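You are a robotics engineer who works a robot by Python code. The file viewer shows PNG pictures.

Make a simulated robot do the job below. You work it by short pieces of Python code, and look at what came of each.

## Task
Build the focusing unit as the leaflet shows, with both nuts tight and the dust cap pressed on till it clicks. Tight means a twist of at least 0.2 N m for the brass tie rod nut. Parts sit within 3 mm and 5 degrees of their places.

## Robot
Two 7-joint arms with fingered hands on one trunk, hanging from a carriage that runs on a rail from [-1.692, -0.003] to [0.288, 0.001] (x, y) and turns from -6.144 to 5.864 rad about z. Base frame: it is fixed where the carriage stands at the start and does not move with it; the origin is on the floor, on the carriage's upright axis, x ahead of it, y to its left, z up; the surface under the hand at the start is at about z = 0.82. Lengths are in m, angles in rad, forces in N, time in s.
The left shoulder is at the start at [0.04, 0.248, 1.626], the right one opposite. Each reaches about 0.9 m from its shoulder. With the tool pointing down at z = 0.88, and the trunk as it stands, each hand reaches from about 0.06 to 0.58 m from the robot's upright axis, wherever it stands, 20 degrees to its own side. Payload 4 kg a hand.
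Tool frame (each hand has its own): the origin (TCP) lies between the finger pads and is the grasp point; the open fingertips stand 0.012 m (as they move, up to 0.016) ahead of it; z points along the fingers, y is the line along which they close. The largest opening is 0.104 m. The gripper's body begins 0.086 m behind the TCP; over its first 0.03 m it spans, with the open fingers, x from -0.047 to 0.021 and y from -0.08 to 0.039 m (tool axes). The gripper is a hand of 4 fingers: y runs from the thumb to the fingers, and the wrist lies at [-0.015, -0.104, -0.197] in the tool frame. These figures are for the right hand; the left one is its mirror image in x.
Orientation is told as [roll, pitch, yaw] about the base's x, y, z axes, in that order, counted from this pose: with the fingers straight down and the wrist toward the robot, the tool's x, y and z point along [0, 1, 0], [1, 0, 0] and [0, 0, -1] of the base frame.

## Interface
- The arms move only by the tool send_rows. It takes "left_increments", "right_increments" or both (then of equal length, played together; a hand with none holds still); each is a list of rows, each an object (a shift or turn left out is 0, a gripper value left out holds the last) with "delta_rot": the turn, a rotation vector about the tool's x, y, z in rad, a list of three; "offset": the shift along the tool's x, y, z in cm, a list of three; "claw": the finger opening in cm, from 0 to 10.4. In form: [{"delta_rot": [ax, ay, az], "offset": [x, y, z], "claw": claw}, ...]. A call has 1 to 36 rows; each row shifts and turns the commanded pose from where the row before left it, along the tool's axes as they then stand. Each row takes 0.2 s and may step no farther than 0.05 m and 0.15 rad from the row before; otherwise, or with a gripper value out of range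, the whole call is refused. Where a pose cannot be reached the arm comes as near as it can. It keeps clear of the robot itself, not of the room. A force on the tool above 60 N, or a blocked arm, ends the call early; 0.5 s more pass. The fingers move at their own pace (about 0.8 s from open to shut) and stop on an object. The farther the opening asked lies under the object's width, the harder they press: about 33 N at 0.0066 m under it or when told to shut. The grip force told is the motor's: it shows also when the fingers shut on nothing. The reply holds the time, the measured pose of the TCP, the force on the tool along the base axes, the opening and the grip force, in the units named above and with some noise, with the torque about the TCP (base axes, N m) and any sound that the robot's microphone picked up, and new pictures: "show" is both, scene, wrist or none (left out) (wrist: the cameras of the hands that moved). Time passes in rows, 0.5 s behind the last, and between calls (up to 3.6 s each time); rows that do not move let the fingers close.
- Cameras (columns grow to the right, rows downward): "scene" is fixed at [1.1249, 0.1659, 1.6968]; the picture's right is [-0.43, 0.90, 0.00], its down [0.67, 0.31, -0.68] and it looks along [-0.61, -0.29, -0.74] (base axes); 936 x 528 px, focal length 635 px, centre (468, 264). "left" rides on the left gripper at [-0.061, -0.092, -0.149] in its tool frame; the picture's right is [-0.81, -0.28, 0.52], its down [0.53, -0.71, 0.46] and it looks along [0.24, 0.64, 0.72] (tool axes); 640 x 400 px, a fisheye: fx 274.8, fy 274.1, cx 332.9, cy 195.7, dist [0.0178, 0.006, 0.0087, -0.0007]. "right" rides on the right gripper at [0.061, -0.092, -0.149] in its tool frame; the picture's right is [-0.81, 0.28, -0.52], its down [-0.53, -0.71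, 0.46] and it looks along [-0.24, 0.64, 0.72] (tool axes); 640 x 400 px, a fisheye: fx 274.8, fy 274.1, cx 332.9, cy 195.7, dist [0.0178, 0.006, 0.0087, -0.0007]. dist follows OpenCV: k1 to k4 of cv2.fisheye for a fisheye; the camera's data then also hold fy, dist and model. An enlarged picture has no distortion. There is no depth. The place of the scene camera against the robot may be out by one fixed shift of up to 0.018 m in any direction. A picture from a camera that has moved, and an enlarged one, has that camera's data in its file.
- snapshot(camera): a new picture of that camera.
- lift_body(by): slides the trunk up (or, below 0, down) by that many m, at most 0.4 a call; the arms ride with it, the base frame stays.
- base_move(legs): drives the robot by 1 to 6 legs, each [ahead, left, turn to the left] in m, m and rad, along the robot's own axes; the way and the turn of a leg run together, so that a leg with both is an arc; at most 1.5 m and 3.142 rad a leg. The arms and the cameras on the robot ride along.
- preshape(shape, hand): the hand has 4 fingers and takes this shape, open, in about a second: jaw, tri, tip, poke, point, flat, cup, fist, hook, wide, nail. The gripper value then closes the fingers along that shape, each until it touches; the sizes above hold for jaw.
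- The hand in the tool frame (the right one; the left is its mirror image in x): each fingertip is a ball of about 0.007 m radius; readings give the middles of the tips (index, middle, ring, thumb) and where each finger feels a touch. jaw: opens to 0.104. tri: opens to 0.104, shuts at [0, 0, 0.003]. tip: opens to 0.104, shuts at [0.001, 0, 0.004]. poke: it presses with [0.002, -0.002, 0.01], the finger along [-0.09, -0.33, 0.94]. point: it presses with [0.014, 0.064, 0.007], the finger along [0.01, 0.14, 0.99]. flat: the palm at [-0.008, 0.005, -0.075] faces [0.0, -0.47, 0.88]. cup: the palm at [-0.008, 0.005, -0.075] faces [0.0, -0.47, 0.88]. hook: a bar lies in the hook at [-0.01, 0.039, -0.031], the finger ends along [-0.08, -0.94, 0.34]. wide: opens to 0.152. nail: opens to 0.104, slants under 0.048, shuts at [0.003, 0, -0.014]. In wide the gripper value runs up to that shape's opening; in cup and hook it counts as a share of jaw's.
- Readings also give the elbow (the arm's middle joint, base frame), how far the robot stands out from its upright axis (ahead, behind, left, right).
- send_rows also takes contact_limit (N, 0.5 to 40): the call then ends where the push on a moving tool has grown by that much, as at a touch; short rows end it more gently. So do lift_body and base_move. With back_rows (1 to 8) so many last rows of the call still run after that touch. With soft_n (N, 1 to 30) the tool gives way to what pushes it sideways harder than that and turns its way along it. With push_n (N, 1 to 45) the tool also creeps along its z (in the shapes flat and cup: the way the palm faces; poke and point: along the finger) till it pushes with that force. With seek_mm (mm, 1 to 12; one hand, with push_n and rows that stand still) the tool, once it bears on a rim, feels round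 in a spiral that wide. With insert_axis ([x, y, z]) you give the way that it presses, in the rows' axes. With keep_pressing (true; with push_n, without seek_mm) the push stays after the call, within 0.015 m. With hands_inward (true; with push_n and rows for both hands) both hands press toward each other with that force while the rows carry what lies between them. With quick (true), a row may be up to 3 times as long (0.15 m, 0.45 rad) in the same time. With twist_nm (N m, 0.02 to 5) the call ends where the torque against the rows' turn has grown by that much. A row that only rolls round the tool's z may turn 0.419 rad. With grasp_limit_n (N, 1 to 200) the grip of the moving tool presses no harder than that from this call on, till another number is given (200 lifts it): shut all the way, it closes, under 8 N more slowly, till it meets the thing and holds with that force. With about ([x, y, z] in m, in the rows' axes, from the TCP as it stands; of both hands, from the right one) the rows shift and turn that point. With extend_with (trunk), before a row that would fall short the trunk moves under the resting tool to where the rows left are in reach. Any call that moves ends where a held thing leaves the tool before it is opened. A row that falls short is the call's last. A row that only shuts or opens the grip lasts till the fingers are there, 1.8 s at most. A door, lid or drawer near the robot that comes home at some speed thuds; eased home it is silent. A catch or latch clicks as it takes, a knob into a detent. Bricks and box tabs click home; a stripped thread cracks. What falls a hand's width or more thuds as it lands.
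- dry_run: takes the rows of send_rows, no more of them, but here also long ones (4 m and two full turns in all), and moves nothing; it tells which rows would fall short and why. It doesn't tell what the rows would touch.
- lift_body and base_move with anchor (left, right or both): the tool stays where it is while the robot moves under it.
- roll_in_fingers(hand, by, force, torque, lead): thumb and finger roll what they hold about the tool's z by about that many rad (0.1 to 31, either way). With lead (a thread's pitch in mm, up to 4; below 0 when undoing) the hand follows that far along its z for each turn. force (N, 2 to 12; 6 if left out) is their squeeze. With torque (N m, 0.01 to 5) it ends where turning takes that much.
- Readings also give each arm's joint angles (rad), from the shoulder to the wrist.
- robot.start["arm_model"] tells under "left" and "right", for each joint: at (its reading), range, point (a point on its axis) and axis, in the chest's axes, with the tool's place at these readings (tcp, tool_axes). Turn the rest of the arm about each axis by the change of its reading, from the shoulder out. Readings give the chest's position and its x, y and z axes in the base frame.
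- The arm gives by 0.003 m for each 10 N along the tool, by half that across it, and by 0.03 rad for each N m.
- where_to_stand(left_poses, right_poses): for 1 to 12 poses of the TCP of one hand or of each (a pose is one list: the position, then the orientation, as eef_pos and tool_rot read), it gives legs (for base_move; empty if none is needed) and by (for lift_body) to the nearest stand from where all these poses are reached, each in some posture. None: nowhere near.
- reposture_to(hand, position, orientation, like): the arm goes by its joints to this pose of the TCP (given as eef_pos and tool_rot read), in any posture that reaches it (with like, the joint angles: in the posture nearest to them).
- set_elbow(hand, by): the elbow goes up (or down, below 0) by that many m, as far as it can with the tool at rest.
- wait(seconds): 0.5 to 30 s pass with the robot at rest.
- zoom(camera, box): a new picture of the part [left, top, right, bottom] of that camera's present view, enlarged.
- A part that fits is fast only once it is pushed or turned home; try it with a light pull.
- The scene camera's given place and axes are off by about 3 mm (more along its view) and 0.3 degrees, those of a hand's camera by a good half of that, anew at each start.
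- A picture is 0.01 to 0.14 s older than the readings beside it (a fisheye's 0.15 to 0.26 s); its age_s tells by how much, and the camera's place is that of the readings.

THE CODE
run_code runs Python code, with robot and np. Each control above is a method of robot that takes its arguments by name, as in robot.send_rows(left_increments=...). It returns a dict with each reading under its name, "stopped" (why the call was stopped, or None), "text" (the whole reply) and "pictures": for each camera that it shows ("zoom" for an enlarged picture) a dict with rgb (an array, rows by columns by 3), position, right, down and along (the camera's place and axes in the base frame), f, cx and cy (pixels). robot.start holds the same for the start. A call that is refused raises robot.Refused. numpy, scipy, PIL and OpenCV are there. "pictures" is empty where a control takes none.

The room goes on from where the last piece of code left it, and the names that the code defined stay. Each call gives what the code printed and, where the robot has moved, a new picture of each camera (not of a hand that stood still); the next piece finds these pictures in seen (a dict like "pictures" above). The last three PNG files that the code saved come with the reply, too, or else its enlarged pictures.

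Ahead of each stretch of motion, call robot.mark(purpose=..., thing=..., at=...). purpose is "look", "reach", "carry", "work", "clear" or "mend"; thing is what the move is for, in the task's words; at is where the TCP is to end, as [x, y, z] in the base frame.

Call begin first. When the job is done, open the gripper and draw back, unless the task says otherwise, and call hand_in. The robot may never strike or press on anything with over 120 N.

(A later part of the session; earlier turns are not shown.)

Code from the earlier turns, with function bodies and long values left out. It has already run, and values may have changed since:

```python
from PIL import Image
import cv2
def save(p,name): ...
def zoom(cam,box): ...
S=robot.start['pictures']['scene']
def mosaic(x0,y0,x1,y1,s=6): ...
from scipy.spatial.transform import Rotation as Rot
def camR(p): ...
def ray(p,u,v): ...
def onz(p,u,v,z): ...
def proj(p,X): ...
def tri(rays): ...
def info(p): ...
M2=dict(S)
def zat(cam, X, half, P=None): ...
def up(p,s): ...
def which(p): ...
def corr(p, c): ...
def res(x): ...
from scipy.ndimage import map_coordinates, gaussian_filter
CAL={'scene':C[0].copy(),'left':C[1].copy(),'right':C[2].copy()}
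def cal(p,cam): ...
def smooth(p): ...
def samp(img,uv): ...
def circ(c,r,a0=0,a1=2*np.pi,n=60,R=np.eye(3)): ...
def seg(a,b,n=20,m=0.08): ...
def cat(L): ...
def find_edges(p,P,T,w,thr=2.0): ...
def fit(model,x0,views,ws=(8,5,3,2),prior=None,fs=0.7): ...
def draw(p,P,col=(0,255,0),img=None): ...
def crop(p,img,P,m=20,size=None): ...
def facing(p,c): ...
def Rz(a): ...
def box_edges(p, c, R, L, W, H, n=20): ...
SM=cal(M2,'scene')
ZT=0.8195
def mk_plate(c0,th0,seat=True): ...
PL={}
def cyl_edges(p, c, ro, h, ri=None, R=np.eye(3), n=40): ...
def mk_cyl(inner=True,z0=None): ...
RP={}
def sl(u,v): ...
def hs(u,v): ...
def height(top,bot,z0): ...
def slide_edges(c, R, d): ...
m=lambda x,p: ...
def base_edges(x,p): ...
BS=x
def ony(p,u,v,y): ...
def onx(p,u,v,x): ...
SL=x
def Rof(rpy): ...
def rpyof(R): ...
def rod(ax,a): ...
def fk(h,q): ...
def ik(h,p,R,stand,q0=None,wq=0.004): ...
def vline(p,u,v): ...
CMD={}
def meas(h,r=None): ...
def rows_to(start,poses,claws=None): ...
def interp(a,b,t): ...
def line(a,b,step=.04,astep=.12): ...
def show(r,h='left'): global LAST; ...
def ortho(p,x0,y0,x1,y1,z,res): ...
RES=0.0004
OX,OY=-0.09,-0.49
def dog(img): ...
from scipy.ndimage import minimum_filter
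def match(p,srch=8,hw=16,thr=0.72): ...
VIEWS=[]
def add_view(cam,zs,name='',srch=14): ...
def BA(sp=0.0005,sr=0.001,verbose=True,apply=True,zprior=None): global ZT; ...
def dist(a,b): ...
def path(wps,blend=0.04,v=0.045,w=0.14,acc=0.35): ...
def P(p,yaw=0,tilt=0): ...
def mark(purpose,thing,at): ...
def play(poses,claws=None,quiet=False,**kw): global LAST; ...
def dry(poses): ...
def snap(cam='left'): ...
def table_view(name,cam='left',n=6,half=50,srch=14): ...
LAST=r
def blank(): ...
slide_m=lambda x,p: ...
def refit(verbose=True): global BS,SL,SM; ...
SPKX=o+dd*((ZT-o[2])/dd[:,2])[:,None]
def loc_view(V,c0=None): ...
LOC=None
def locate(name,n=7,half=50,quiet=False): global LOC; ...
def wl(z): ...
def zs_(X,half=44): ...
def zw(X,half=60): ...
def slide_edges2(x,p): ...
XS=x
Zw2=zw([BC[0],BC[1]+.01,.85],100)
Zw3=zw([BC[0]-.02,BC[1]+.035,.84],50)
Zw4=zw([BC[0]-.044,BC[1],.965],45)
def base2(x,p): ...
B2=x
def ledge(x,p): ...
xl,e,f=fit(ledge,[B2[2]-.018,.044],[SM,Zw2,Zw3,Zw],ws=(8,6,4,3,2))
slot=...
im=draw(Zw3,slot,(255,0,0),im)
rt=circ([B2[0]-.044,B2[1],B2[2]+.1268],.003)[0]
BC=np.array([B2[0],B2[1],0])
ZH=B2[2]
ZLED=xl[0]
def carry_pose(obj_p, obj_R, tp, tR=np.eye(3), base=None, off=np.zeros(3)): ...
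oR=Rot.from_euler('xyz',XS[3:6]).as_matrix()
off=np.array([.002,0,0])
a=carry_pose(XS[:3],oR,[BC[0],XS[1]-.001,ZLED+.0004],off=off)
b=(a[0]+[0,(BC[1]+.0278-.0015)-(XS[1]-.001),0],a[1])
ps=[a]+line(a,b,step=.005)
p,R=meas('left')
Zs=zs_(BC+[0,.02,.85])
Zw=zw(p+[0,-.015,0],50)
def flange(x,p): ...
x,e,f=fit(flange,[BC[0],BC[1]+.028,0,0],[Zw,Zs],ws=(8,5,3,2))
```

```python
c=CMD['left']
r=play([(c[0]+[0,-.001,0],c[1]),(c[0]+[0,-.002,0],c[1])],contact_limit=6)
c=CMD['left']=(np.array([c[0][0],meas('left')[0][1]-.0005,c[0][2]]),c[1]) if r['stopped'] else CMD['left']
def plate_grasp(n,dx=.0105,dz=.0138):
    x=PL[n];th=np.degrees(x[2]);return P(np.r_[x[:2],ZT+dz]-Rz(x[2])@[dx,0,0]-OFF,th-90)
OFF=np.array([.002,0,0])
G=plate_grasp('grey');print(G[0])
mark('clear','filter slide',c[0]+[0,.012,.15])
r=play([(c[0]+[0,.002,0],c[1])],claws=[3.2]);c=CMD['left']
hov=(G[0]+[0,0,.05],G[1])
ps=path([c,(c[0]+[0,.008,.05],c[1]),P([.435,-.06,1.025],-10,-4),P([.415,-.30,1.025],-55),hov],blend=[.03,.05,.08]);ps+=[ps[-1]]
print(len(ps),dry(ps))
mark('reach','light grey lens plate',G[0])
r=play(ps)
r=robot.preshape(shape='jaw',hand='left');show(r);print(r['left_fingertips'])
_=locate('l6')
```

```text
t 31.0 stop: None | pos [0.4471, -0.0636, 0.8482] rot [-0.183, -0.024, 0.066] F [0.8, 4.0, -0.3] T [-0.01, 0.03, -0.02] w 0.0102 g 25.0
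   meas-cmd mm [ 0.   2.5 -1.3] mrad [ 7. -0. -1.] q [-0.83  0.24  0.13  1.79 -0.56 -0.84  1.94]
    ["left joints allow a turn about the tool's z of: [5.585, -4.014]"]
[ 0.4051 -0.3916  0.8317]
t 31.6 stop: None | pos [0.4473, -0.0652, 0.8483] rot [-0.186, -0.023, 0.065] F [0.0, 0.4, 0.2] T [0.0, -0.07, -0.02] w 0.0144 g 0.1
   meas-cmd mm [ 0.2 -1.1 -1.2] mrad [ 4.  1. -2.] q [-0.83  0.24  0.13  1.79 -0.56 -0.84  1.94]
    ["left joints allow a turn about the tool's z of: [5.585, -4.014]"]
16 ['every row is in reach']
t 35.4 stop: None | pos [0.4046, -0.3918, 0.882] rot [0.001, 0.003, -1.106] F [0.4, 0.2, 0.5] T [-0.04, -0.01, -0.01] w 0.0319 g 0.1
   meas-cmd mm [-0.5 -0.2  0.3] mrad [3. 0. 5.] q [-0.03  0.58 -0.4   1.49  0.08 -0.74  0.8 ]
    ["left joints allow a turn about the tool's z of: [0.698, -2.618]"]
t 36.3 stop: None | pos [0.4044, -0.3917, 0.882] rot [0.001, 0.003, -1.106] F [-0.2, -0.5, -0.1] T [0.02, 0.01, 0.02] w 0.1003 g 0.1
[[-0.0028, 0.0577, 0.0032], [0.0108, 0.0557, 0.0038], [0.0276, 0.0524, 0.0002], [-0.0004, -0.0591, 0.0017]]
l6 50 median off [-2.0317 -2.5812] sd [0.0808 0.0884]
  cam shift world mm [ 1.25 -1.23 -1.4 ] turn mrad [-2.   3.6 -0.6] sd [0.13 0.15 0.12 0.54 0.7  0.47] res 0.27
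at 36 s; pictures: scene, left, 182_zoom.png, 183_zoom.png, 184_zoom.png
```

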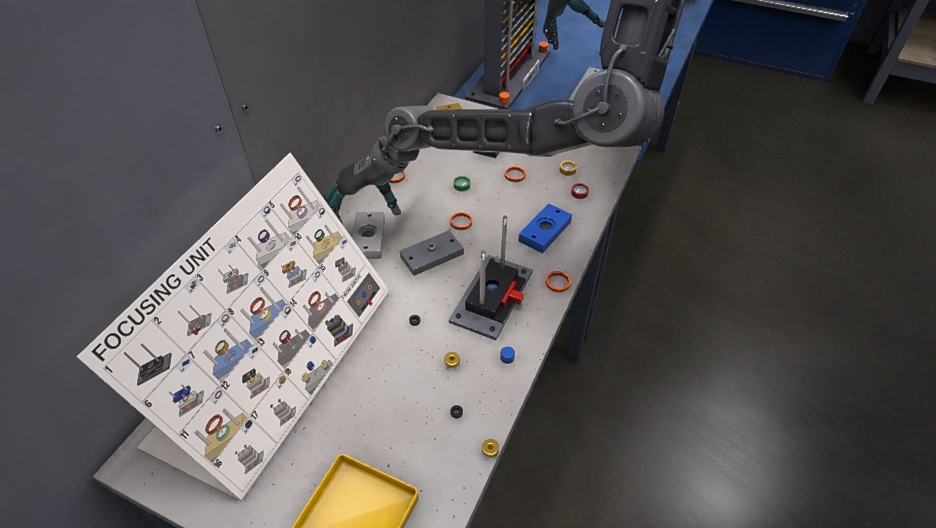

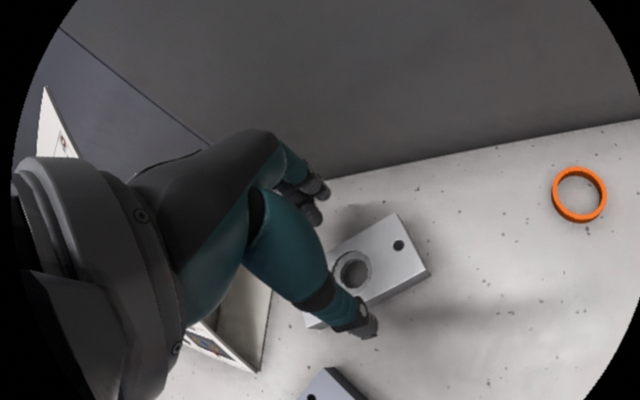

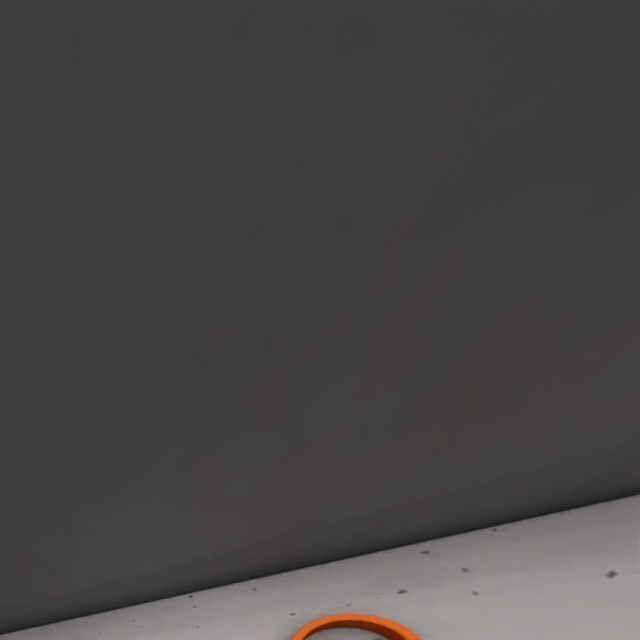

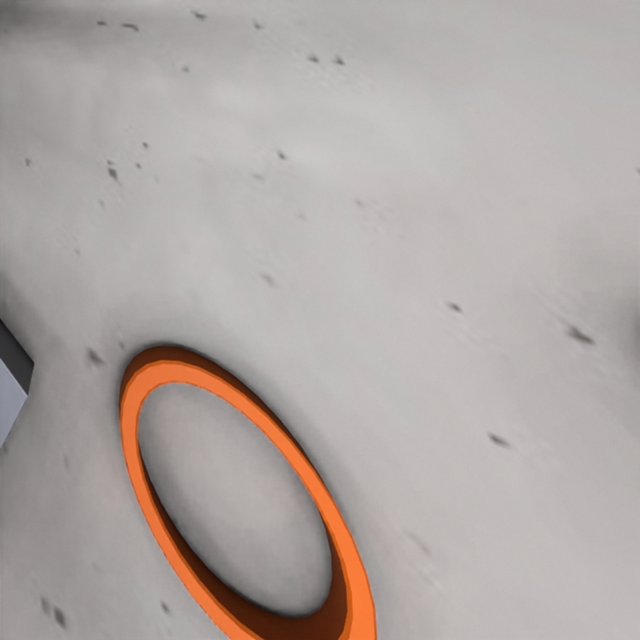

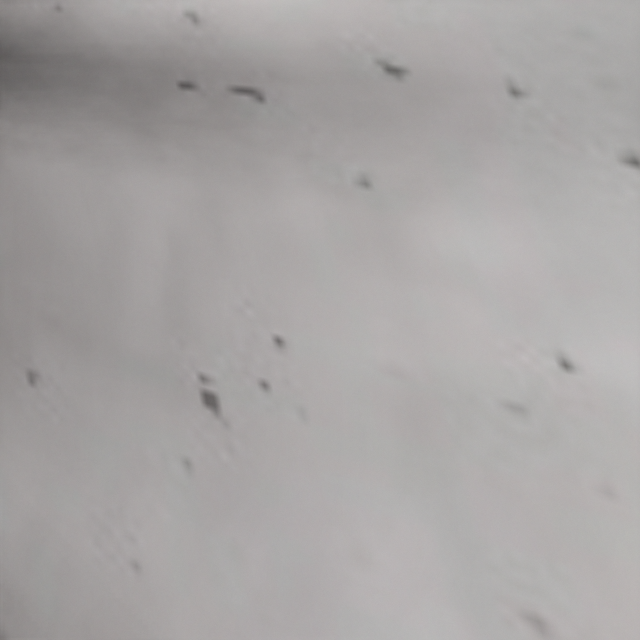

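```python
_locate=locate
def locate(*a,**k):
    z=_locate(*a,**k);blank();return z
Zs=zs_(BC+[0,.02,.85])
x,e,f=fit(flange,[BC[0],BC[1]+.028,0,0],[Zs],ws=(5,3,2),prior=[1,1,1,1e-5]);print('slide gap mm',(x[1]-BC[1]-.0278)*1000,x,e,f)
def plate_edges(c,R,p,H=.0213,seat=True,sides=True):
    out,cs=box_edges(p,c,R,.108,.0557,H)
    if sides:
        for i,nv in enumerate([(0,1,0),(-1,0,0),(0,-1,0),(1,0,0)]):
            dv=p['position']-(cs[i]+cs[(i+1)%4])/2
            if dv@(R@nv)>0.15*np.linalg.norm(dv): out.append(seg(cs[i]-H*R[:,2],cs[(i+1)%4]-H*R[:,2]))
    for s in (1,-1): out.append(circ(c+R@[s*.044,0,0],.0045,n=30,R=R))
    if seat: out.append(circ(c,.0185,n=40,R=R))
    return cat(out)
Zw=zw(np.r_[PL['grey'][:2],.84],75)
x,e,f=fit(lambda x,p:plate_edges(x[:3],Rz(x[3]),p),[*PL['grey'][:2],ZT+.0213,PL['grey'][2]],[Zw],ws=(5,3,2));print(x,PL['grey'][:3],ZT,e,f)
OFF=np.array([.001,0,-.0005])
G=plate_grasp('grey')
ps=path([CMD['left'],G],v=.02)
r=play(ps,claws=[7.4]*len(ps));print(r['left_fingertips'])
r=play([G],claws=[0],grasp_limit_n=30);print(r['left_fingertips'])
p,R=meas('left');Zw=cal(zat('left',np.r_[PL['grey'][:2],.84],90),'left')
Image.fromarray(draw(Zw,plate_edges(x[:3],Rz(x[3]),Zw)[0])).save('a.png')
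```

```text
slide gap mm 0.764117009518027 [ 0.4504 -0.0819  0.0074 -0.    ] 0.1423118689295318 1.0
[ 0.4168 -0.387   0.8392  0.4578] [ 0.4165 -0.3869  0.4599] 0.817947970487485 0.3849036044712194 0.8405797101449275
t 37.8 stop: None | pos [0.4045, -0.3916, 0.8326] rot [0.001, 0.003, -1.106] F [-0.2, 0.7, 0.7] T [0.02, 0.0, -0.02] w 0.0749 g 0.0
   meas-cmd mm [-1.6 -0.   0.4] mrad [3. 0. 5.] q [ 0.02  0.5  -0.42  1.29  0.02 -0.61  0.8 ]
    ["left joints allow a turn about the tool's z of: [0.524, -1.92]"]
[[-0.006, 0.0432, 0.0047], [0.0109, 0.0446, 0.0036], [0.0272, 0.0451, 0.0001], [-0.0003, -0.0446, 0.0036]]
t 39.5 stop: None | pos [0.4049, -0.3914, 0.8326] rot [0.001, 0.003, -1.106] F [0.4, 0.8, 0.1] T [0.04, 0.04, 0.03] w 0.0446 g 30.0
   meas-cmd mm [-1.2  0.2  0.4] mrad [3. 0. 5.] q [ 0.02  0.5  -0.42  1.29  0.02 -0.61  0.8 ]
    ["left joints allow a turn about the tool's z of: [0.524, -1.92]"]
[[-0.0056, 0.0316, 0.0047], [0.0112, 0.0325, 0.0048], [0.0286, 0.0322, 0.0004], [-0.0009, -0.033, 0.0025]]
at 40 s; pictures: scene, left, a.png
```

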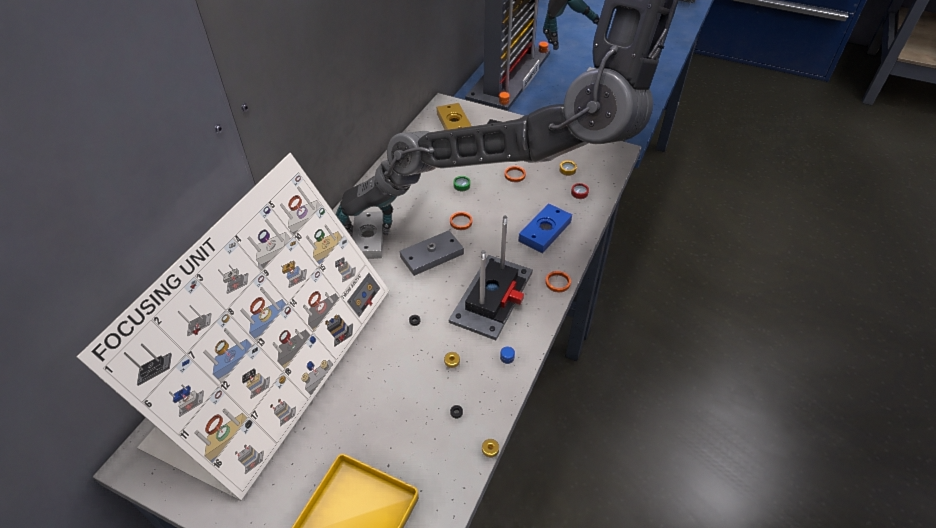

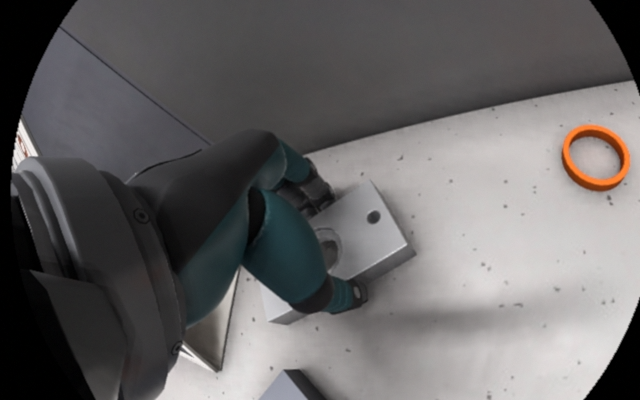

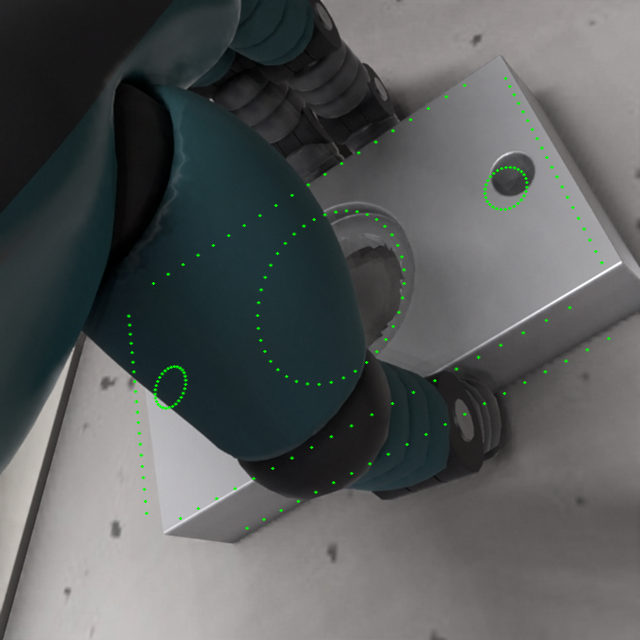

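```python
MOUNT_T=np.array([-.0626,-.0900,-.1495])
_p,_R=meas('left');MOUNT_R=_R.T@camR(Zw)
def toolcam(z):
    q=dict(z);q.pop('_g',None);q['position']=MOUNT_T.copy();q['right'],q['down'],q['along']=MOUNT_R.T;q['cam']='left';return q
def E(a): return Rot.from_euler('xyz',a).as_matrix()
def held_plate(c,R,p,H=.0213,seat=True):
    s=lambda a,b,n=16:seg(c+R@np.array(a),c+R@np.array(b),n,.04);a,b=.054,.02785
    if p['cam']=='left':
        out=[s([-a,-b,0],[-a,b,0],24),s([-a,-b,0],[-.03,-b,0]),s([-a,b,0],[-.02,b,0]),s([-a,b,-H],[-.028,b,-H]),s([-a,b,0],[-a,b,-H],8),s([a,b,0],[.04,b,0],8),s([a,b,0],[a,.005,0],10),s([a,b,0],[a,b,-H],8),circ(c+R@[-.044,0,0],.0045,n=30,R=R)]
        if seat: out.append(circ(c,.0185,2.3,4.2,n=20,R=R))
    else:
        out=[s([a,-b,0],[a,b,0],24),s([a,-b,-H],[a,b,-H],24),s([a,-b,0],[a,-b,-H],8),s([a,b,0],[a,b,-H],8),s([a,b,0],[.012,b,0]),s([a,b,-H],[.012,b,-H]),s([a,-b,0],[.035,-b,0],10),circ(c+R@[.044,0,0],.0045,n=30,R=R),s([-a,b,-H],[-.035,b,-H],10)]
    return cat(out)
RPT=np.diag([1.,-1,-1])   # plate axes in the tool frame
def inhand_plate(H=.0213,seat=True,x0=None):
    p,R=meas('left');Z=toolcam(zat('left',p+R@[.004,0,-.005],95))
    x0=[.009,0,.0146-H,0,0,0] if x0 is None else x0
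    m=lambda x,p:held_plate(x[:3],RPT@E(x[3:]),p,H,seat)
    x,e,f=fit(m,x0,[Z],ws=(20,14,10,6,4,3,2),prior=[.003]*3+[.04]*3)
    print('in hand mm',(x[:3]*1000).round(2),'deg',np.degrees(x[3:]).round(2),round(e,2),round(f,2));return x,draw(Z,m(x,Z)[0])
ih,im=inhand_plate();Image.fromarray(im).save('a.png')
```

```text
in hand mm [ 8.75  1.24 -6.99] deg [ 0.05 -0.25  1.79] 0.13 0.97
at 40 s; pictures: a.png
```

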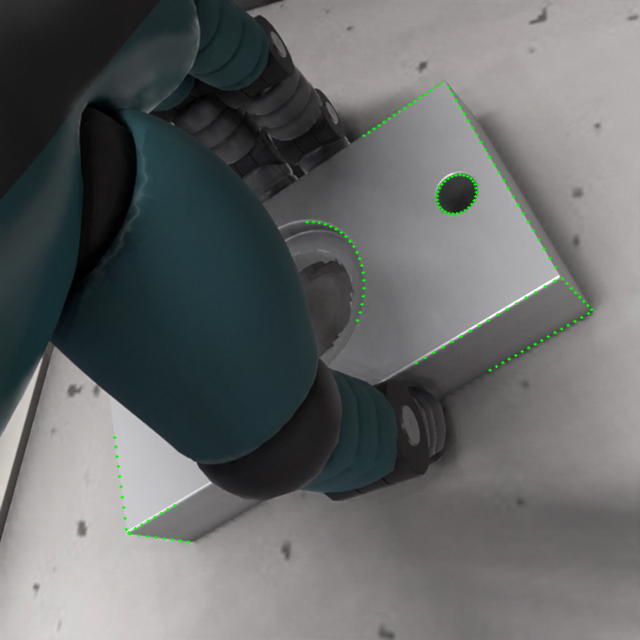

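```python
ZROD=0.9787
def tool_for(ih,cw,Rw=np.eye(3),RPT_=RPT):
    R=Rw@(RPT_@E(ih[3:])).T;return np.array(cw)-R@ih[:3]-OFF,R
def carry_to(tg,thing,up=.04,zc=None,v=.045,clear=.085):
    c=CMD['left'];zc=tg[0][2]+.018 if zc is None else zc
    dv=tg[0][:2]-c[0][:2];L=np.linalg.norm(dv);u=dv/L
    mid=np.r_[tg[0][:2]-u*min(clear+.03,L*.8),zc];t=max(0,1-(clear+.03)/L)
    wps=[c,(c[0]+[0,0,up],c[1]),(mid,interp(c,tg,max(t,.6))[1]),(np.r_[tg[0][:2],zc],tg[1]),tg]
    ps=path(wps,blend=[.03,.04,.015],v=v);ps+=[ps[-1]]
    dr=dry(ps);print(len(ps),dr)
    if dr!=['every row is in reach']: raise Exception('reach')
    mark('carry',thing,tg[0]);return play(ps)
tg=tool_for(ih,BC+[0,0,ZROD+.008+.0213]);print(tg[0],np.degrees(rpyof(tg[1])))
r=carry_to(tg,'light grey lens plate',up=.06);print(r['left_fingertips'])
_=locate('l7')
```

```text
[ 0.4403 -0.1089  1.0015] [ -0.2453  -0.059  -91.7873]
12 ['every row is in reach']
t 42.7 stop: None | pos [0.4397, -0.1099, 1.0012] rot [-0.004, -0.001, -1.603] F [0.0, -0.6, -2.5] T [-0.03, 0.04, -0.01] w 0.0432 g 30.3
   meas-cmd mm [-0.6 -1.  -0.3] mrad [ 0. -0. -1.] q [-1.1   0.48  0.55  2.12  1.17 -0.66 -0.68]
    ["left joints allow a turn about the tool's z of: [3.491, -0.873]"]
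[[-0.0065, 0.0312, 0.0043], [0.0112, 0.0325, 0.0048], [0.0266, 0.0314, 0.0], [-0.0009, -0.033, 0.0025]]
l7 105 median off [-0.6911  2.7937] sd [0.9341 0.9777]
  cam shift world mm [ 3.45 -0.52 -0.15] turn mrad [-4.2  9.5  0.9] sd [0.21 0.18 0.14 0.35 0.42 0.3 ] res 0.18
at 43 s; pictures: scene, left, a.png
```

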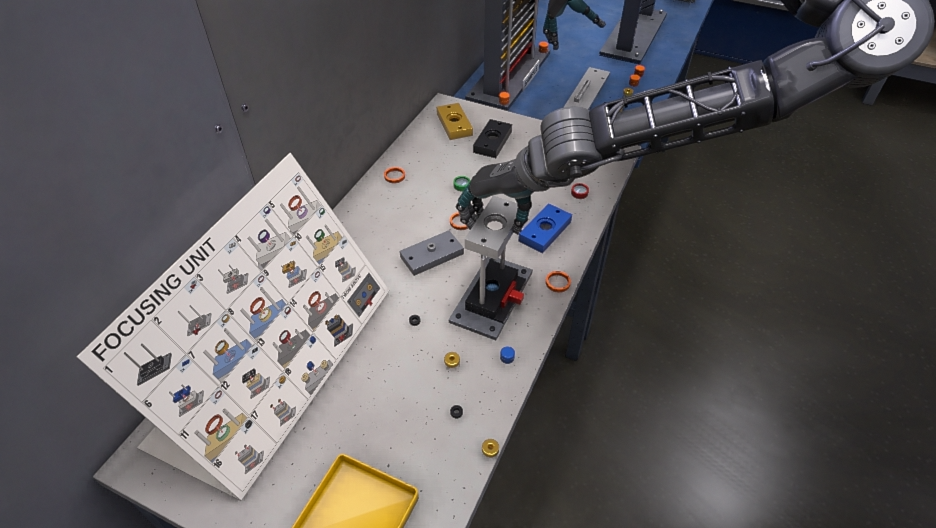

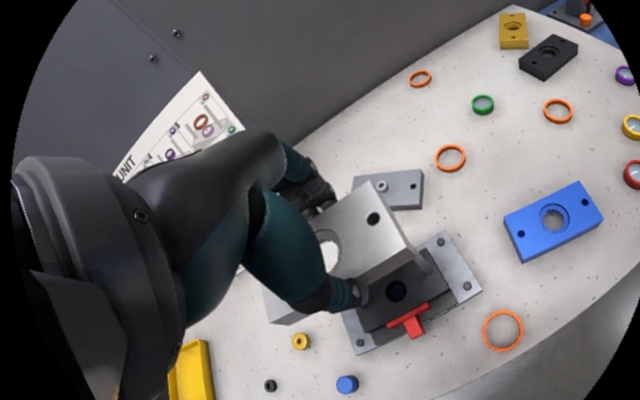

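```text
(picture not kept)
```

```python
def side(ims,h=560): 
    Image.fromarray(np.hstack([cv2.resize(i if i.shape[0]==i.shape[1] else i[:,204:732],(h,h),interpolation=cv2.INTER_AREA) for i in ims])).save('a.png')
def plate_world(ih,H=.0213,seat=True,pic=True):
    p,R=meas('left');Zw=zw(p+R@[.004,0,-.005],95)
    Rt=camR(Zw)@MOUNT_R.T;pt=Zw['position']-Rt@MOUNT_T
    c0=pt+Rt@ih[:3];a0=Rot.from_matrix(Rt@RPT@E(ih[3:])).as_euler('xyz')
    Zs=zs_(c0+[0,0,-.015]);m=lambda x,p:held_plate(x[:3],E(x[3:]),p,H,seat)
    xw,e,f=fit(m,np.r_[c0,a0],[Zw],ws=(10,6,4,3,2),prior=[.003]*3+[.04]*3);print(' wrist only',((xw[:3]-BC)*1000).round(2),np.degrees(xw[3:]).round(2),round(e,2),round(f,2))
    x,e,f=fit(m,xw,[Zw,Zs],ws=(6,4,3,2),prior=[.003]*3+[.04]*3);print(' both      ',((x[:3]-BC)*1000).round(2),np.degrees(x[3:]).round(2),round(e,2),round(f,2),'tcp world-cmd',((pt-CMD['left'][0])*1000).round(1))
    if pic: side([draw(Zw,m(x,Zw)[0]),draw(Zs,np.vstack([m(x,Zs)[0]]+[circ(BC+[s*.044,0,ZROD],.003,n=12)[0] for s in (1,-1)]))])
    return x
XP=plate_world(ih)
```

```text
wrist only [   3.39    2.5  1006.96] [-0.62  1.86 -0.35] 0.3 0.92
 both       [   3.44    2.28 1007.53] [-0.64  1.02 -0.61] 0.24 0.93 tcp world-cmd [ 3.8  1.6 -1.1]
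at 43 s; pictures: a.png
```

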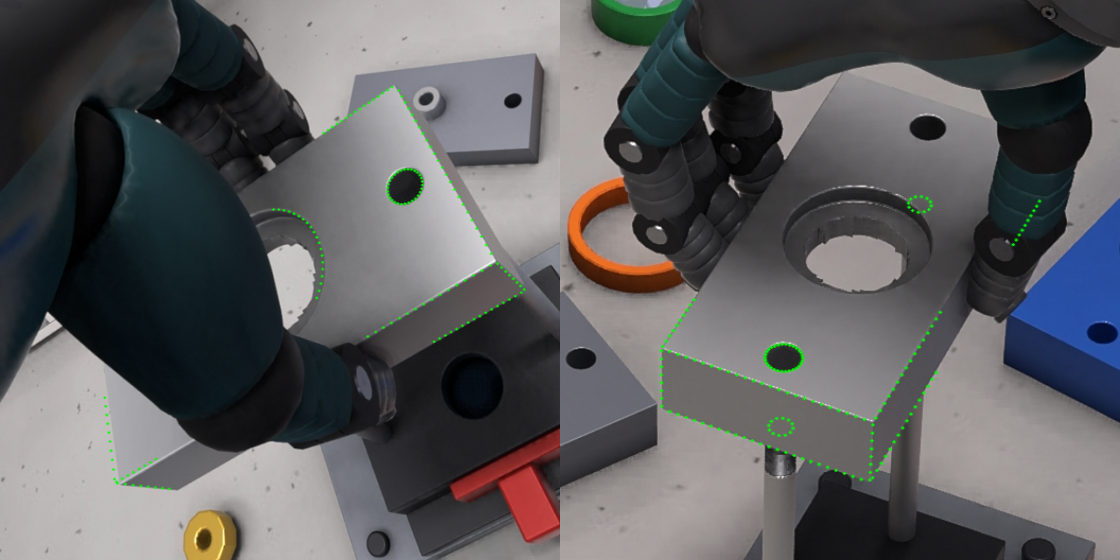

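```python
_hp=held_plate
def held_plate(c,R,p,H=.0213,seat=True):
    if p['cam']=='left': return _hp(c,R,p,H,seat)
    s=lambda a,b,n=16:seg(c+R@np.array(a),c+R@np.array(b),n,.04);a,b=.054,.02785
    out=[s([a,-b,0],[a,b,0],24),s([a,-b,-H],[a,b,-H],24),s([a,-b,0],[a,-b,-H],8),s([a,b,0],[a,b,-H],8),s([a,b,0],[.012,b,0]),s([a,b,-H],[.02,b,-H]),s([a,-b,0],[.03,-b,0],10),s([-a,-b,0],[-a,.015,0],14),circ(c+R@[.044,0,0],.0045,n=30,R=R),circ(c+R@[-.044,0,0],.0045,n=30,R=R)]
    if seat: out.append(circ(c,.0185,n=50,R=R))
    return cat(out)
XP=plate_world(ih,pic=False)
OFFB=np.array([.0035,.0015,-.001])
tg=carry_pose(XP[:3],E(XP[3:]),BC+[0,0,ZROD+.002+.0213],off=OFFB);print(tg[0],np.degrees(rpyof(tg[1])))
mark('carry','light grey lens plate onto the rods',tg[0])
r=play([interp(CMD['left'],tg,.6),tg,tg])
_=locate('l8');XP=plate_world(ih)
```

```text
wrist only [   3.35    2.55 1007.03] [-0.52  1.91 -0.36] 0.35 0.92
 both       [   3.31    2.32 1007.65] [-0.46  1.39 -0.78] 0.27 0.9 tcp world-cmd [ 3.8  1.6 -1.1]
[ 0.4371 -0.1113  0.9957] [  1.1369   0.4293 -91.0064]
t 43.6 stop: None | pos [0.4372, -0.1104, 0.995] rot [0.017, 0.009, -1.585] F [-0.2, 0.2, -2.8] T [-0.02, 0.03, 0.0] w 0.0432 g 29.9
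   meas-cmd mm [ 0.1  0.9 -0.7] mrad [2. 3. 3.] q [-1.05  0.4   0.55  2.13  1.09 -0.71 -0.67]
    ["left joints allow a turn about the tool's z of: [3.491, -0.698]"]
l8 174 median off [-2.6844 -0.5335] sd [0.1286 0.1801]
  cam shift world mm [ 2.01 -1.71 -1.29] turn mrad [-0.7  4.   0.1] sd [0.07 0.09 0.06 0.17 0.17 0.13] res 0.18
 wrist only [  -0.47   -0.49 1001.38] [0.24 0.55 0.48] 0.25 0.9
 both       [  -0.49   -0.35 1001.48] [-0.13  0.36  0.56] 0.24 0.94 tcp world-cmd [ 3.2  0.8 -1.1]
at 44 s; pictures: scene, left, a.png
```

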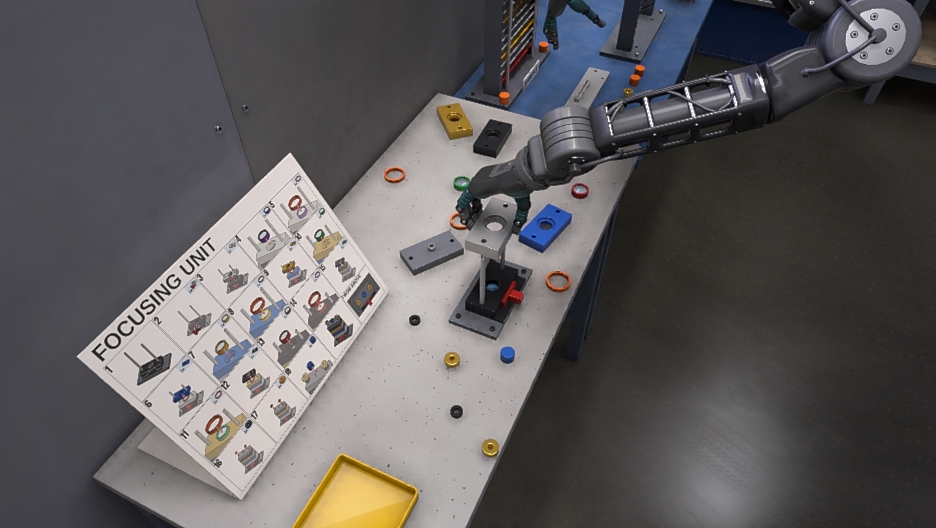

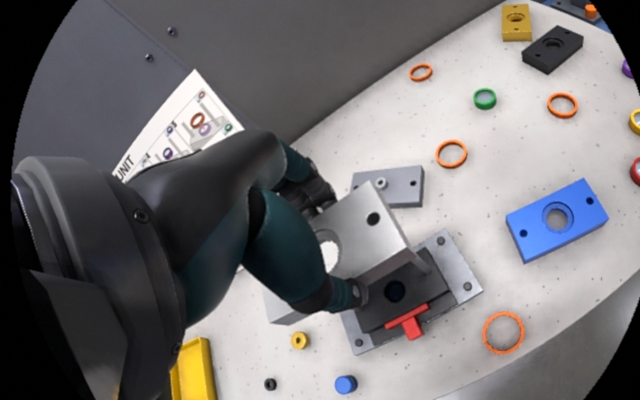

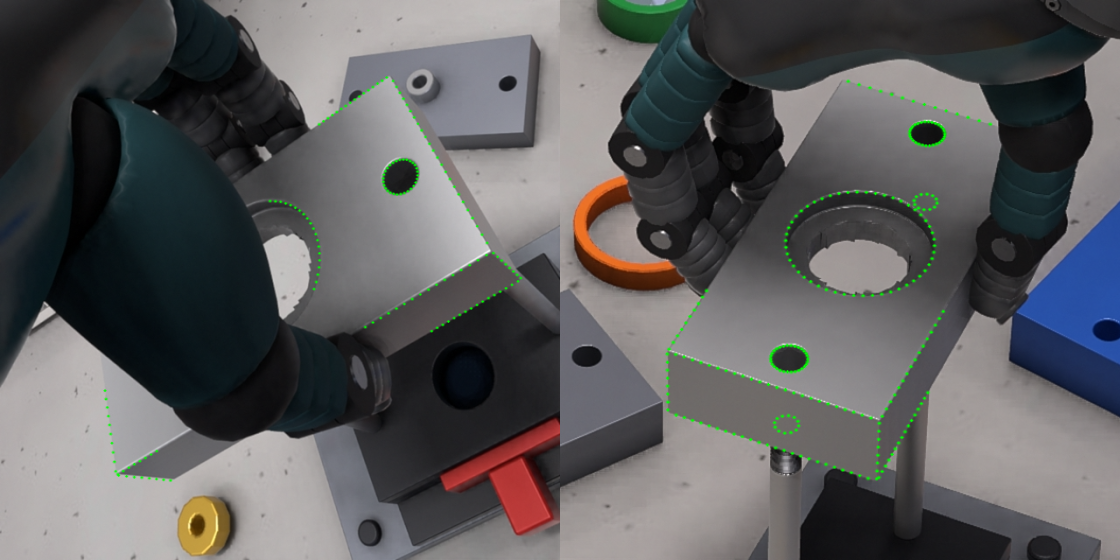

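```python
def lower_plate(XP,ztop,thing,H=.0213,lim=7,k=.8):
    a=carry_pose(XP[:3],E(XP[3:]),np.r_[BC[:2],XP[2]-.001],off=OFFB);a=interp(CMD['left'],a,k)
    b=(a[0]+[0,0,ztop-(XP[2]-.001)-.0015],a[1])
    ps=[a]+line(a,b,step=.005);dr=dry(ps);print(len(ps),dr,b[0])
    if dr!=['every row is in reach']: raise Exception('reach')
    mark('carry',thing,b[0]);r=play(ps,contact_limit=lim)
    if r['stopped']: CMD['left']=(np.r_[b[0][:2],meas('left')[0][2]],b[1])
    return r
r=lower_plate(XP,ZH+.0213,'light grey lens plate down the rods')
p,R=meas('left');side([zat('left',p+R@[-.01,0,-.02],110)['rgb'],zs_(BC+[0,0,.9],60)['rgb']])
```

```text
27 ['every row is in reach'] [ 0.4376 -0.1109  0.8658]
t 49.3 stop: None | pos [0.4368, -0.1098, 0.8684] rot [0.023, 0.012, -1.598] F [-3.0, 1.0, 1.2] T [-0.02, 0.02, -0.06] w 0.0418 g 29.9
   meas-cmd mm [-0.8  1.1  2.6] mrad [ 3.  2. -2.] q [-0.78  0.3   0.39  1.72  1.15 -0.62 -1.04]
    ["left joints allow a turn about the tool's z of: [4.363, -0.524]"]
at 49 s; pictures: scene, left, a.png
```

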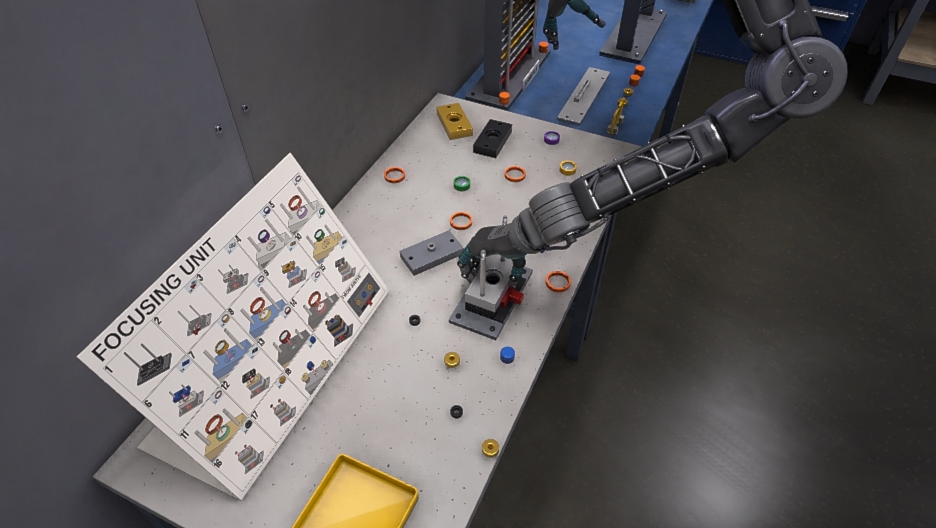

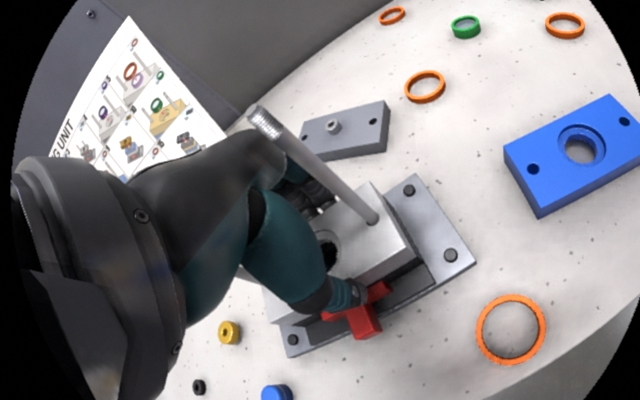

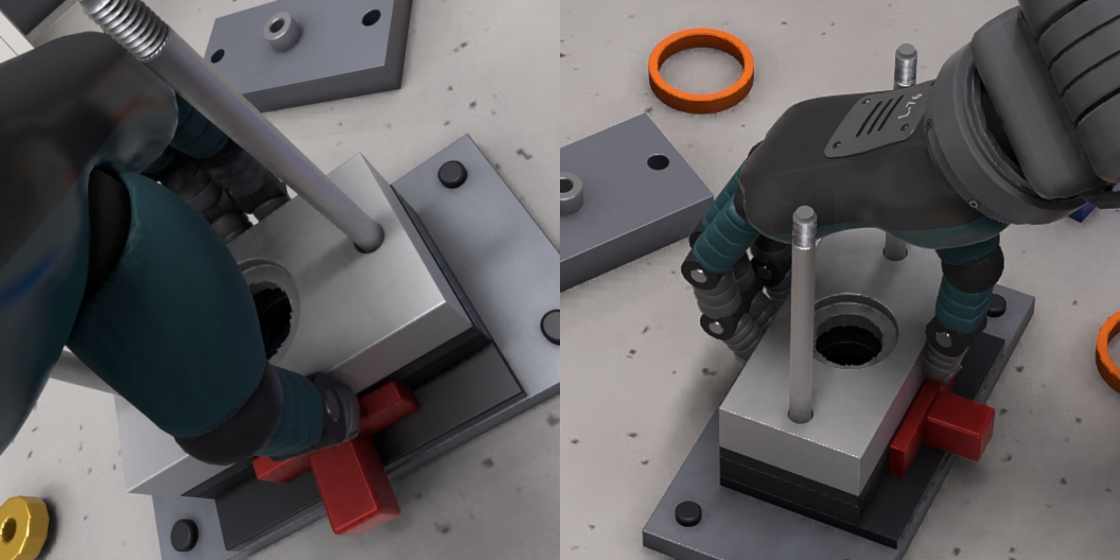

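```python
_=locate('l9');XP=plate_world(ih,pic=False)
Zs=zs_(BC+[0,0,.87]);
def seat_m(x,p): 
    a=facing(p,BC);return cat([circ([XP[0],XP[1],XP[2]-x[0]],.0185,a+np.pi-.9,a+np.pi+.9,30)])
for d0 in (.004,.005,.006,.007):
    x,e,f=fit(seat_m,[d0],[Zs],ws=(2,2));print(d0,x,e,f)
z=zs_(BC+[0,0,.87],15)
side([draw(z,seat_m([.005],z)[0])],700)
```

```text
l9 72 median off [-0.3838  2.424 ] sd [0.9245 0.9736]
  cam shift world mm [ 2.54 -0.8   1.25] turn mrad [0.6 5.  1. ] sd [0.14 0.09 0.12 0.27 0.37 0.28] res 0.15
 wrist only [  0.66   0.01 874.34] [1.01 0.02 0.1 ] 0.24 0.94
 both       [  0.76   0.11 874.05] [ 1.02 -0.04  0.38] 0.37 0.91 tcp world-cmd [3.4 1.4 2.4]
0.004 [0.0046] 0.21961805007762247 1.0
0.005 [0.0046] 0.21030611728543216 1.0
0.006 [0.0059] 0.21607973949134884 0.9285714285714286
0.007 [0.0059] 0.1634413312034203 0.9375
at 49 s; pictures: a.png
```

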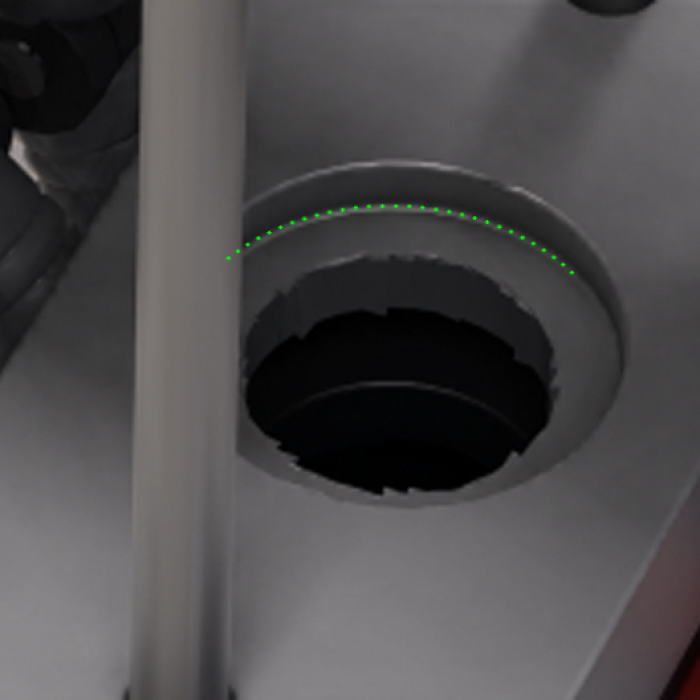

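```python
def release(w,thing,at):
    mark('clear',thing,at);return play([CMD['left']],claws=[w])
def leave_to(tg,thing,claw=None,ztop=1.005,first=None,v=.045,hover=.035,fwd=.07):
    c=CMD['left'];hov=(tg[0]+[0,0,hover],tg[1])
    dv=hov[0][:2]-c[0][:2];L=np.linalg.norm(dv);u=dv/L
    zt=max(ztop,c[0][2]+.025)
    wps=[c,(np.r_[c[0][:2],zt+.012],c[1]),(np.r_[c[0][:2]+u*min(fwd+.04,L*.7),zt+.012],interp(c,hov,.2)[1]),(hov[0]+[0,0,.035],hov[1]),hov]
    ps=path(wps,blend=[.014,.04,.03],v=v);ps+=[ps[-1]]
    dr=dry(ps);print(len(ps),dr)
    if dr!=['every row is in reach']: raise Exception('reach')
    mark('reach',thing,tg[0])
    return play(ps,claws=None if claw is None else [None if q[0][2]<zt and i<len(ps)/2 else claw for i,q in enumerate(ps)])
c=CMD['left'];CMD['left']=c
r=release(7.2,'light grey lens plate',np.r_[c[0][:2],1.01])
```

```text
t 50.9 stop: None | pos [0.4366, -0.1097, 0.8686] rot [0.023, 0.014, -1.596] F [-0.2, -1.1, -0.1] T [-0.03, -0.03, -0.01] w 0.0716 g 0.1
   meas-cmd mm [-1.   1.2  2.8] mrad [5. 2. 0.] q [-0.78  0.29  0.39  1.72  1.14 -0.62 -1.03]
    ["left joints allow a turn about the tool's z of: [4.363, -0.524]"]
at 51 s; pictures: scene, left
```

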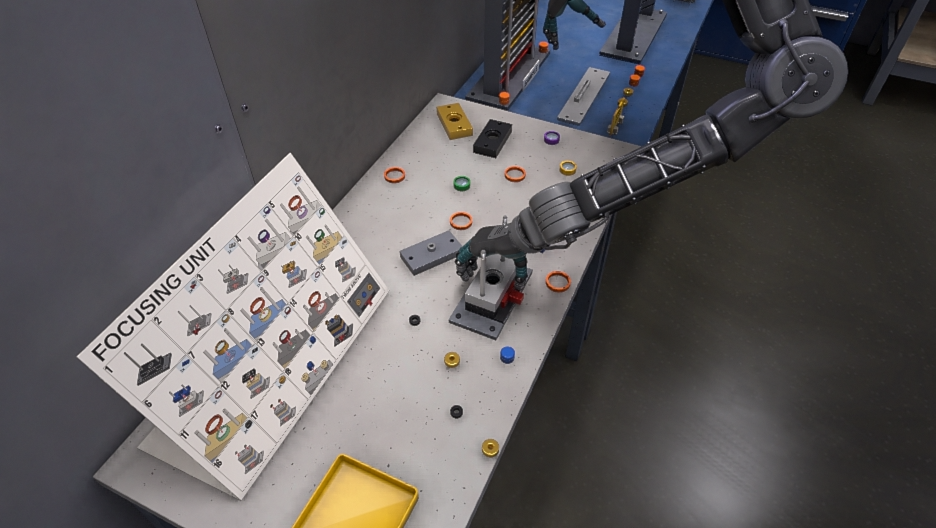

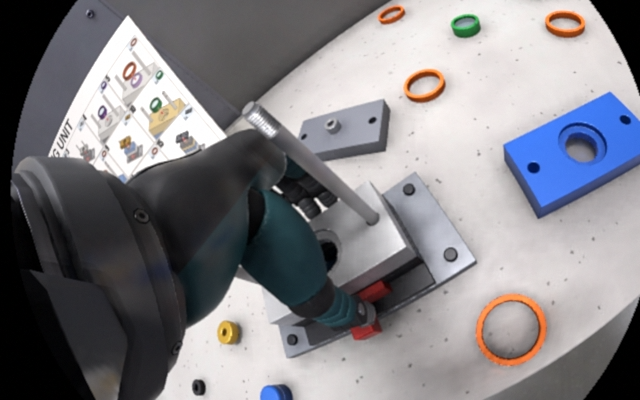

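```python
def resync(rot=False):
    m=meas('left');CMD['left']=(m[0],m[1] if rot else CMD['left'][1])
resync()
TILT=8
G=P(np.r_[RP['purple'][:2],ZT+.0145]-OFF,-92,TILT)
r=leave_to(G,'purple lens')
r=robot.preshape(shape='nail',hand='left');show(r);print(r['left_fingertips'])
_=locate('l10')
```

```text
18 ['every row is in reach']
t 55.6 stop: None | pos [-0.0344, -0.172, 0.864] rot [0.137, -0.003, -1.607] F [0.3, 0.1, 0.2] T [-0.02, 0.04, 0.0] w 0.072 g 0.1
   meas-cmd mm [ 0.8  1.1 -3.9] mrad [-3.  3. -1.] q [-0.57  0.07 -0.85  1.64 -1.05 -0.87  0.96]
    ["left joints allow a turn about the tool's z of: [4.014, -0.349]"]
t 56.5 stop: None | pos [-0.0345, -0.172, 0.8644] rot [0.137, -0.003, -1.607] F [-0.4, -0.6, 0.5] T [0.03, 0.02, 0.02] w 0.0977 g 0.0
[[-0.0012, 0.0587, 0.0021], [0.0093, -0.0032, -0.0416], [0.0254, -0.0078, -0.05], [-0.0005, -0.059, 0.0025]]
few matches 0
at 59 s; pictures: scene, left, a.png
```

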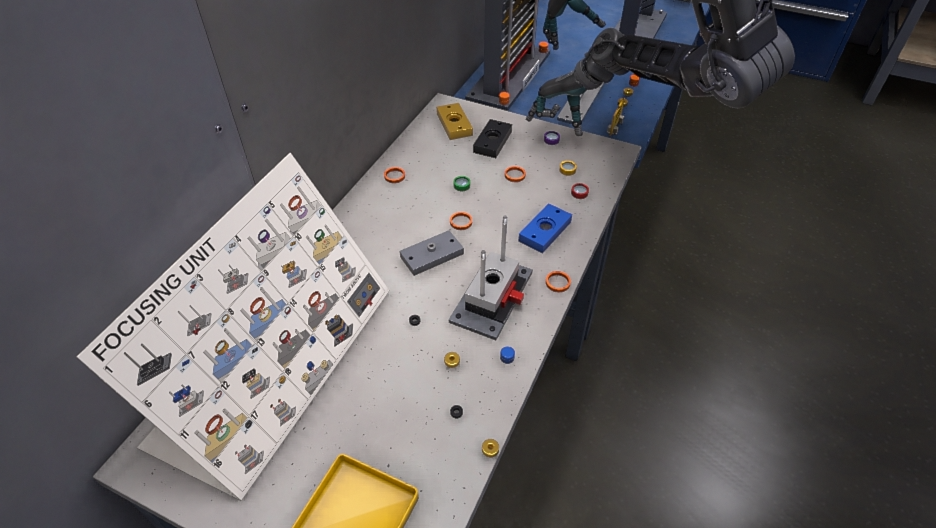

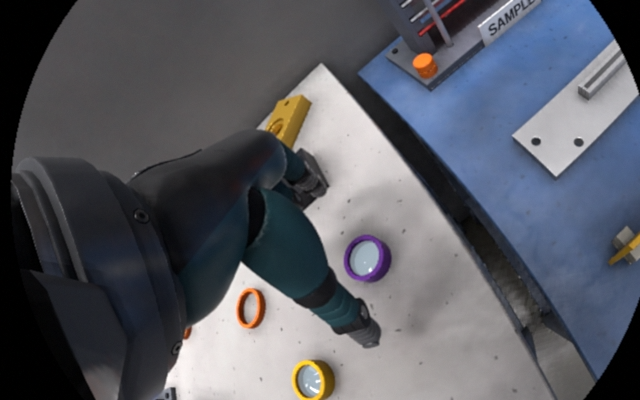

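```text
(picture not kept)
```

```python
OLDVIEWS=list(VIEWS);VIEWS.clear()
SPK=np.zeros((0,3));TPL=[]
def add_speckles(M,region=lambda X:np.ones(len(X),bool),hw=16):
    global SPK,SPKX
    img,ok=ortho(cal(M,'scene'),OX,OY,0.85,0.02,ZT,RES);dg=dog(img)
    gm=cv2.medianBlur(img,21).astype(np.float32);sat=(gm.max(2)-gm.min(2))/(gm.max(2)+1)
    rough=np.hypot(*np.gradient(gaussian_filter(np.log(gm.mean(2)+5),3)))
    bad=cv2.dilate(((sat>0.2)|(rough>0.008)|~ok|(gm.mean(2)<70)).astype(np.uint8),np.ones((25,25)))>0
    ii,jj=np.nonzero((dg==minimum_filter(dg,17))&(dg<-0.05)&~bad)
    X=np.c_[OX+jj*RES,OY+ii*RES,np.full(len(ii),ZT)];n=0
    for x,i,j,k in zip(X,ii,jj,region(X)):
        t=dg[i-hw:i+hw+1,j-hw:j+hw+1]
        if not k or t.shape!=(2*hw+1,2*hw+1) or x[1]>.012 or (len(SPK) and np.linalg.norm(SPK-x,axis=1).min()<.002): continue
        SPK=np.vstack([SPK,x]);TPL.append(t.copy());n+=1
    SPKX=SPK;print('added',n,'total',len(SPK))
def scene_mosaic(x0,y0,x1,y1):
    M=dict(S);M['rgb']=mosaic(x0,y0,x1,y1);M['f']=S['f']*6;M['cx']=(468-x0)*6;M['cy']=(264-y0)*6;return M
M4=scene_mosaic(300,80,660,528)
noleaf=lambda X:~((X[:,0]>0.36)&(X[:,1]<-0.275-(0.52-np.minimum(X[:,0],.52))*1.3))
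add_speckles(M4,noleaf);add_speckles(M2,lambda X:noleaf(X)&((X[:,1]<-.21)|(X[:,0]>.2)))
def match(p,srch=8,hw=16,thr=0.72):
    uv=proj(p,SPK);H,W=p['rgb'].shape[:2];c=(SPK-p['position'])@camR(p);out=[]
    for k in np.nonzero((c[:,2]>0.02)&(uv[:,0]>20)&(uv[:,0]<W-20)&(uv[:,1]>20)&(uv[:,1]<H-20))[0]:
        n=hw+srch+10
        im,ok=ortho(p,SPK[k,0]-n*RES,SPK[k,1]-n*RES,SPK[k,0]+(n+.5)*RES,SPK[k,1]+(n+.5)*RES,ZT,RES)
        if not ok[10+srch:-10-srch,10+srch:-10-srch].all(): continue
        s=cv2.matchTemplate(dog(im)[10:-10,10:-10],TPL[k],cv2.TM_CCOEFF_NORMED)
        a,b=np.unravel_index(s.argmax(),s.shape)
        if s[a,b]<thr or min(a,b)<1 or max(a,b)>s.shape[0]-2: continue
        da=0.5*(s[a-1,b]-s[a+1,b])/(s[a-1,b]-2*s[a,b]+s[a+1,b]);db=0.5*(s[a,b-1]-s[a,b+1])/(s[a,b-1]-2*s[a,b]+s[a,b+1])
        X=SPK[k]+[(b+db-srch)*RES,(a+da-srch)*RES,0];dv=(X-p['position'])@camR(p)
        out.append((k,dv/np.linalg.norm(dv),X-SPK[k]))
    return out
def add_view(cam,zs,name='',srch=14):
    ms=[]
    for z in zs: ms+=match(cal(z,cam),srch=srch)
    if len(ms)<6: print('few matches',len(ms));return
    D=np.array([m[2] for m in ms])*1000;ok=np.linalg.norm(D-np.median(D,0),axis=1)<3;ms=[m for m,o in zip(ms,ok) if o]
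    VIEWS.append(dict(cam=cam,pos=np.array(zs[0]['position']),R=camR(zs[0]),k=np.array([m[0] for m in ms]),d=np.array([m[1] for m in ms]),name=name))
def table_view(name,cam='left',n=7,half=50,srch=16):
    Pp=snap(cam);uv=proj(Pp,SPK);c=(SPK-Pp['position'])@camR(Pp)
    ok=(uv[:,0]>30)&(uv[:,0]<610)&(uv[:,1]>20)&(uv[:,1]<385)&(c[:,2]>0.35*np.linalg.norm(c,axis=1))&(np.linalg.norm(c,axis=1)<.55)
    ok&=(uv[:,0]>340)|((uv[:,1]>320)&(uv[:,0]>190))
    zs=[]
    for i in range(n):
        idx=np.nonzero(ok)[0]
        if len(idx)<2: break
        D=np.abs(uv[idx][:,None]-uv[idx][None]).max(2)<half*.85;b=D.sum(1).argmax()
        zs.append(zat(cam,SPK[idx[b]],half,Pp));ok[idx[D[b]]]=False
    if zs: add_view(cam,zs,name,srch)
    return zs
def locate(name='',n=8,half=55,quiet=False):
    global LOC,TW
    nv=len(VIEWS);zs=table_view(name,n=n,half=half);blank()
    if len(VIEWS)==nv: LOC=CAL['left'].copy();print('  NOT LOCATED')
    else: V=VIEWS[-1];LOC=loc_view(V);V['tcp']=meas('left');V['cmd']=CMD['left']
    Z=wl(zs[0] if zs else snap());Rt=camR(Z)@MOUNT_R.T;TW=(Z['position']-Rt@MOUNT_T,Rt)
    if len(VIEWS)>nv: print('  loc n',len(V['k']),'sd',(V['sd'][:3].max()*1000).round(2),'res',round(V['res'],2),'| tcp world-read',((TW[0]-meas('left')[0])*1000).round(1),'world-cmd',((TW[0]-CMD['left'][0])*1000).round(1),'rot-cmd mrad',(Rot.from_matrix(Rt@CMD['left'][1].T).as_rotvec()*1000).round(0))
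locate()
Zw=zw(np.r_[RP['purple'][:2],.83],95);Zs=zs_(np.r_[RP['purple'][:2],.86],30)
tips=[TW[0]+TW[1]@LAST['left_fingertips'][i] for i in (0,3)]
im=draw(Zw,mk_cyl()(RP['purple'],Zw)[0])
side([draw(Zw,tips,(255,0,0),im),draw(Zs,tips,(255,0,0))[:,204:732]])
```

```text
added 363 total 363
added 9 total 372
  loc n 63 sd 0.1 res 0.14 | tcp world-read [ 4.   0.7 -1. ] world-cmd [ 4.7  1.7 -4.6] rot-cmd mrad [-3.  2.  1.]
at 86 s; pictures: a.png
```

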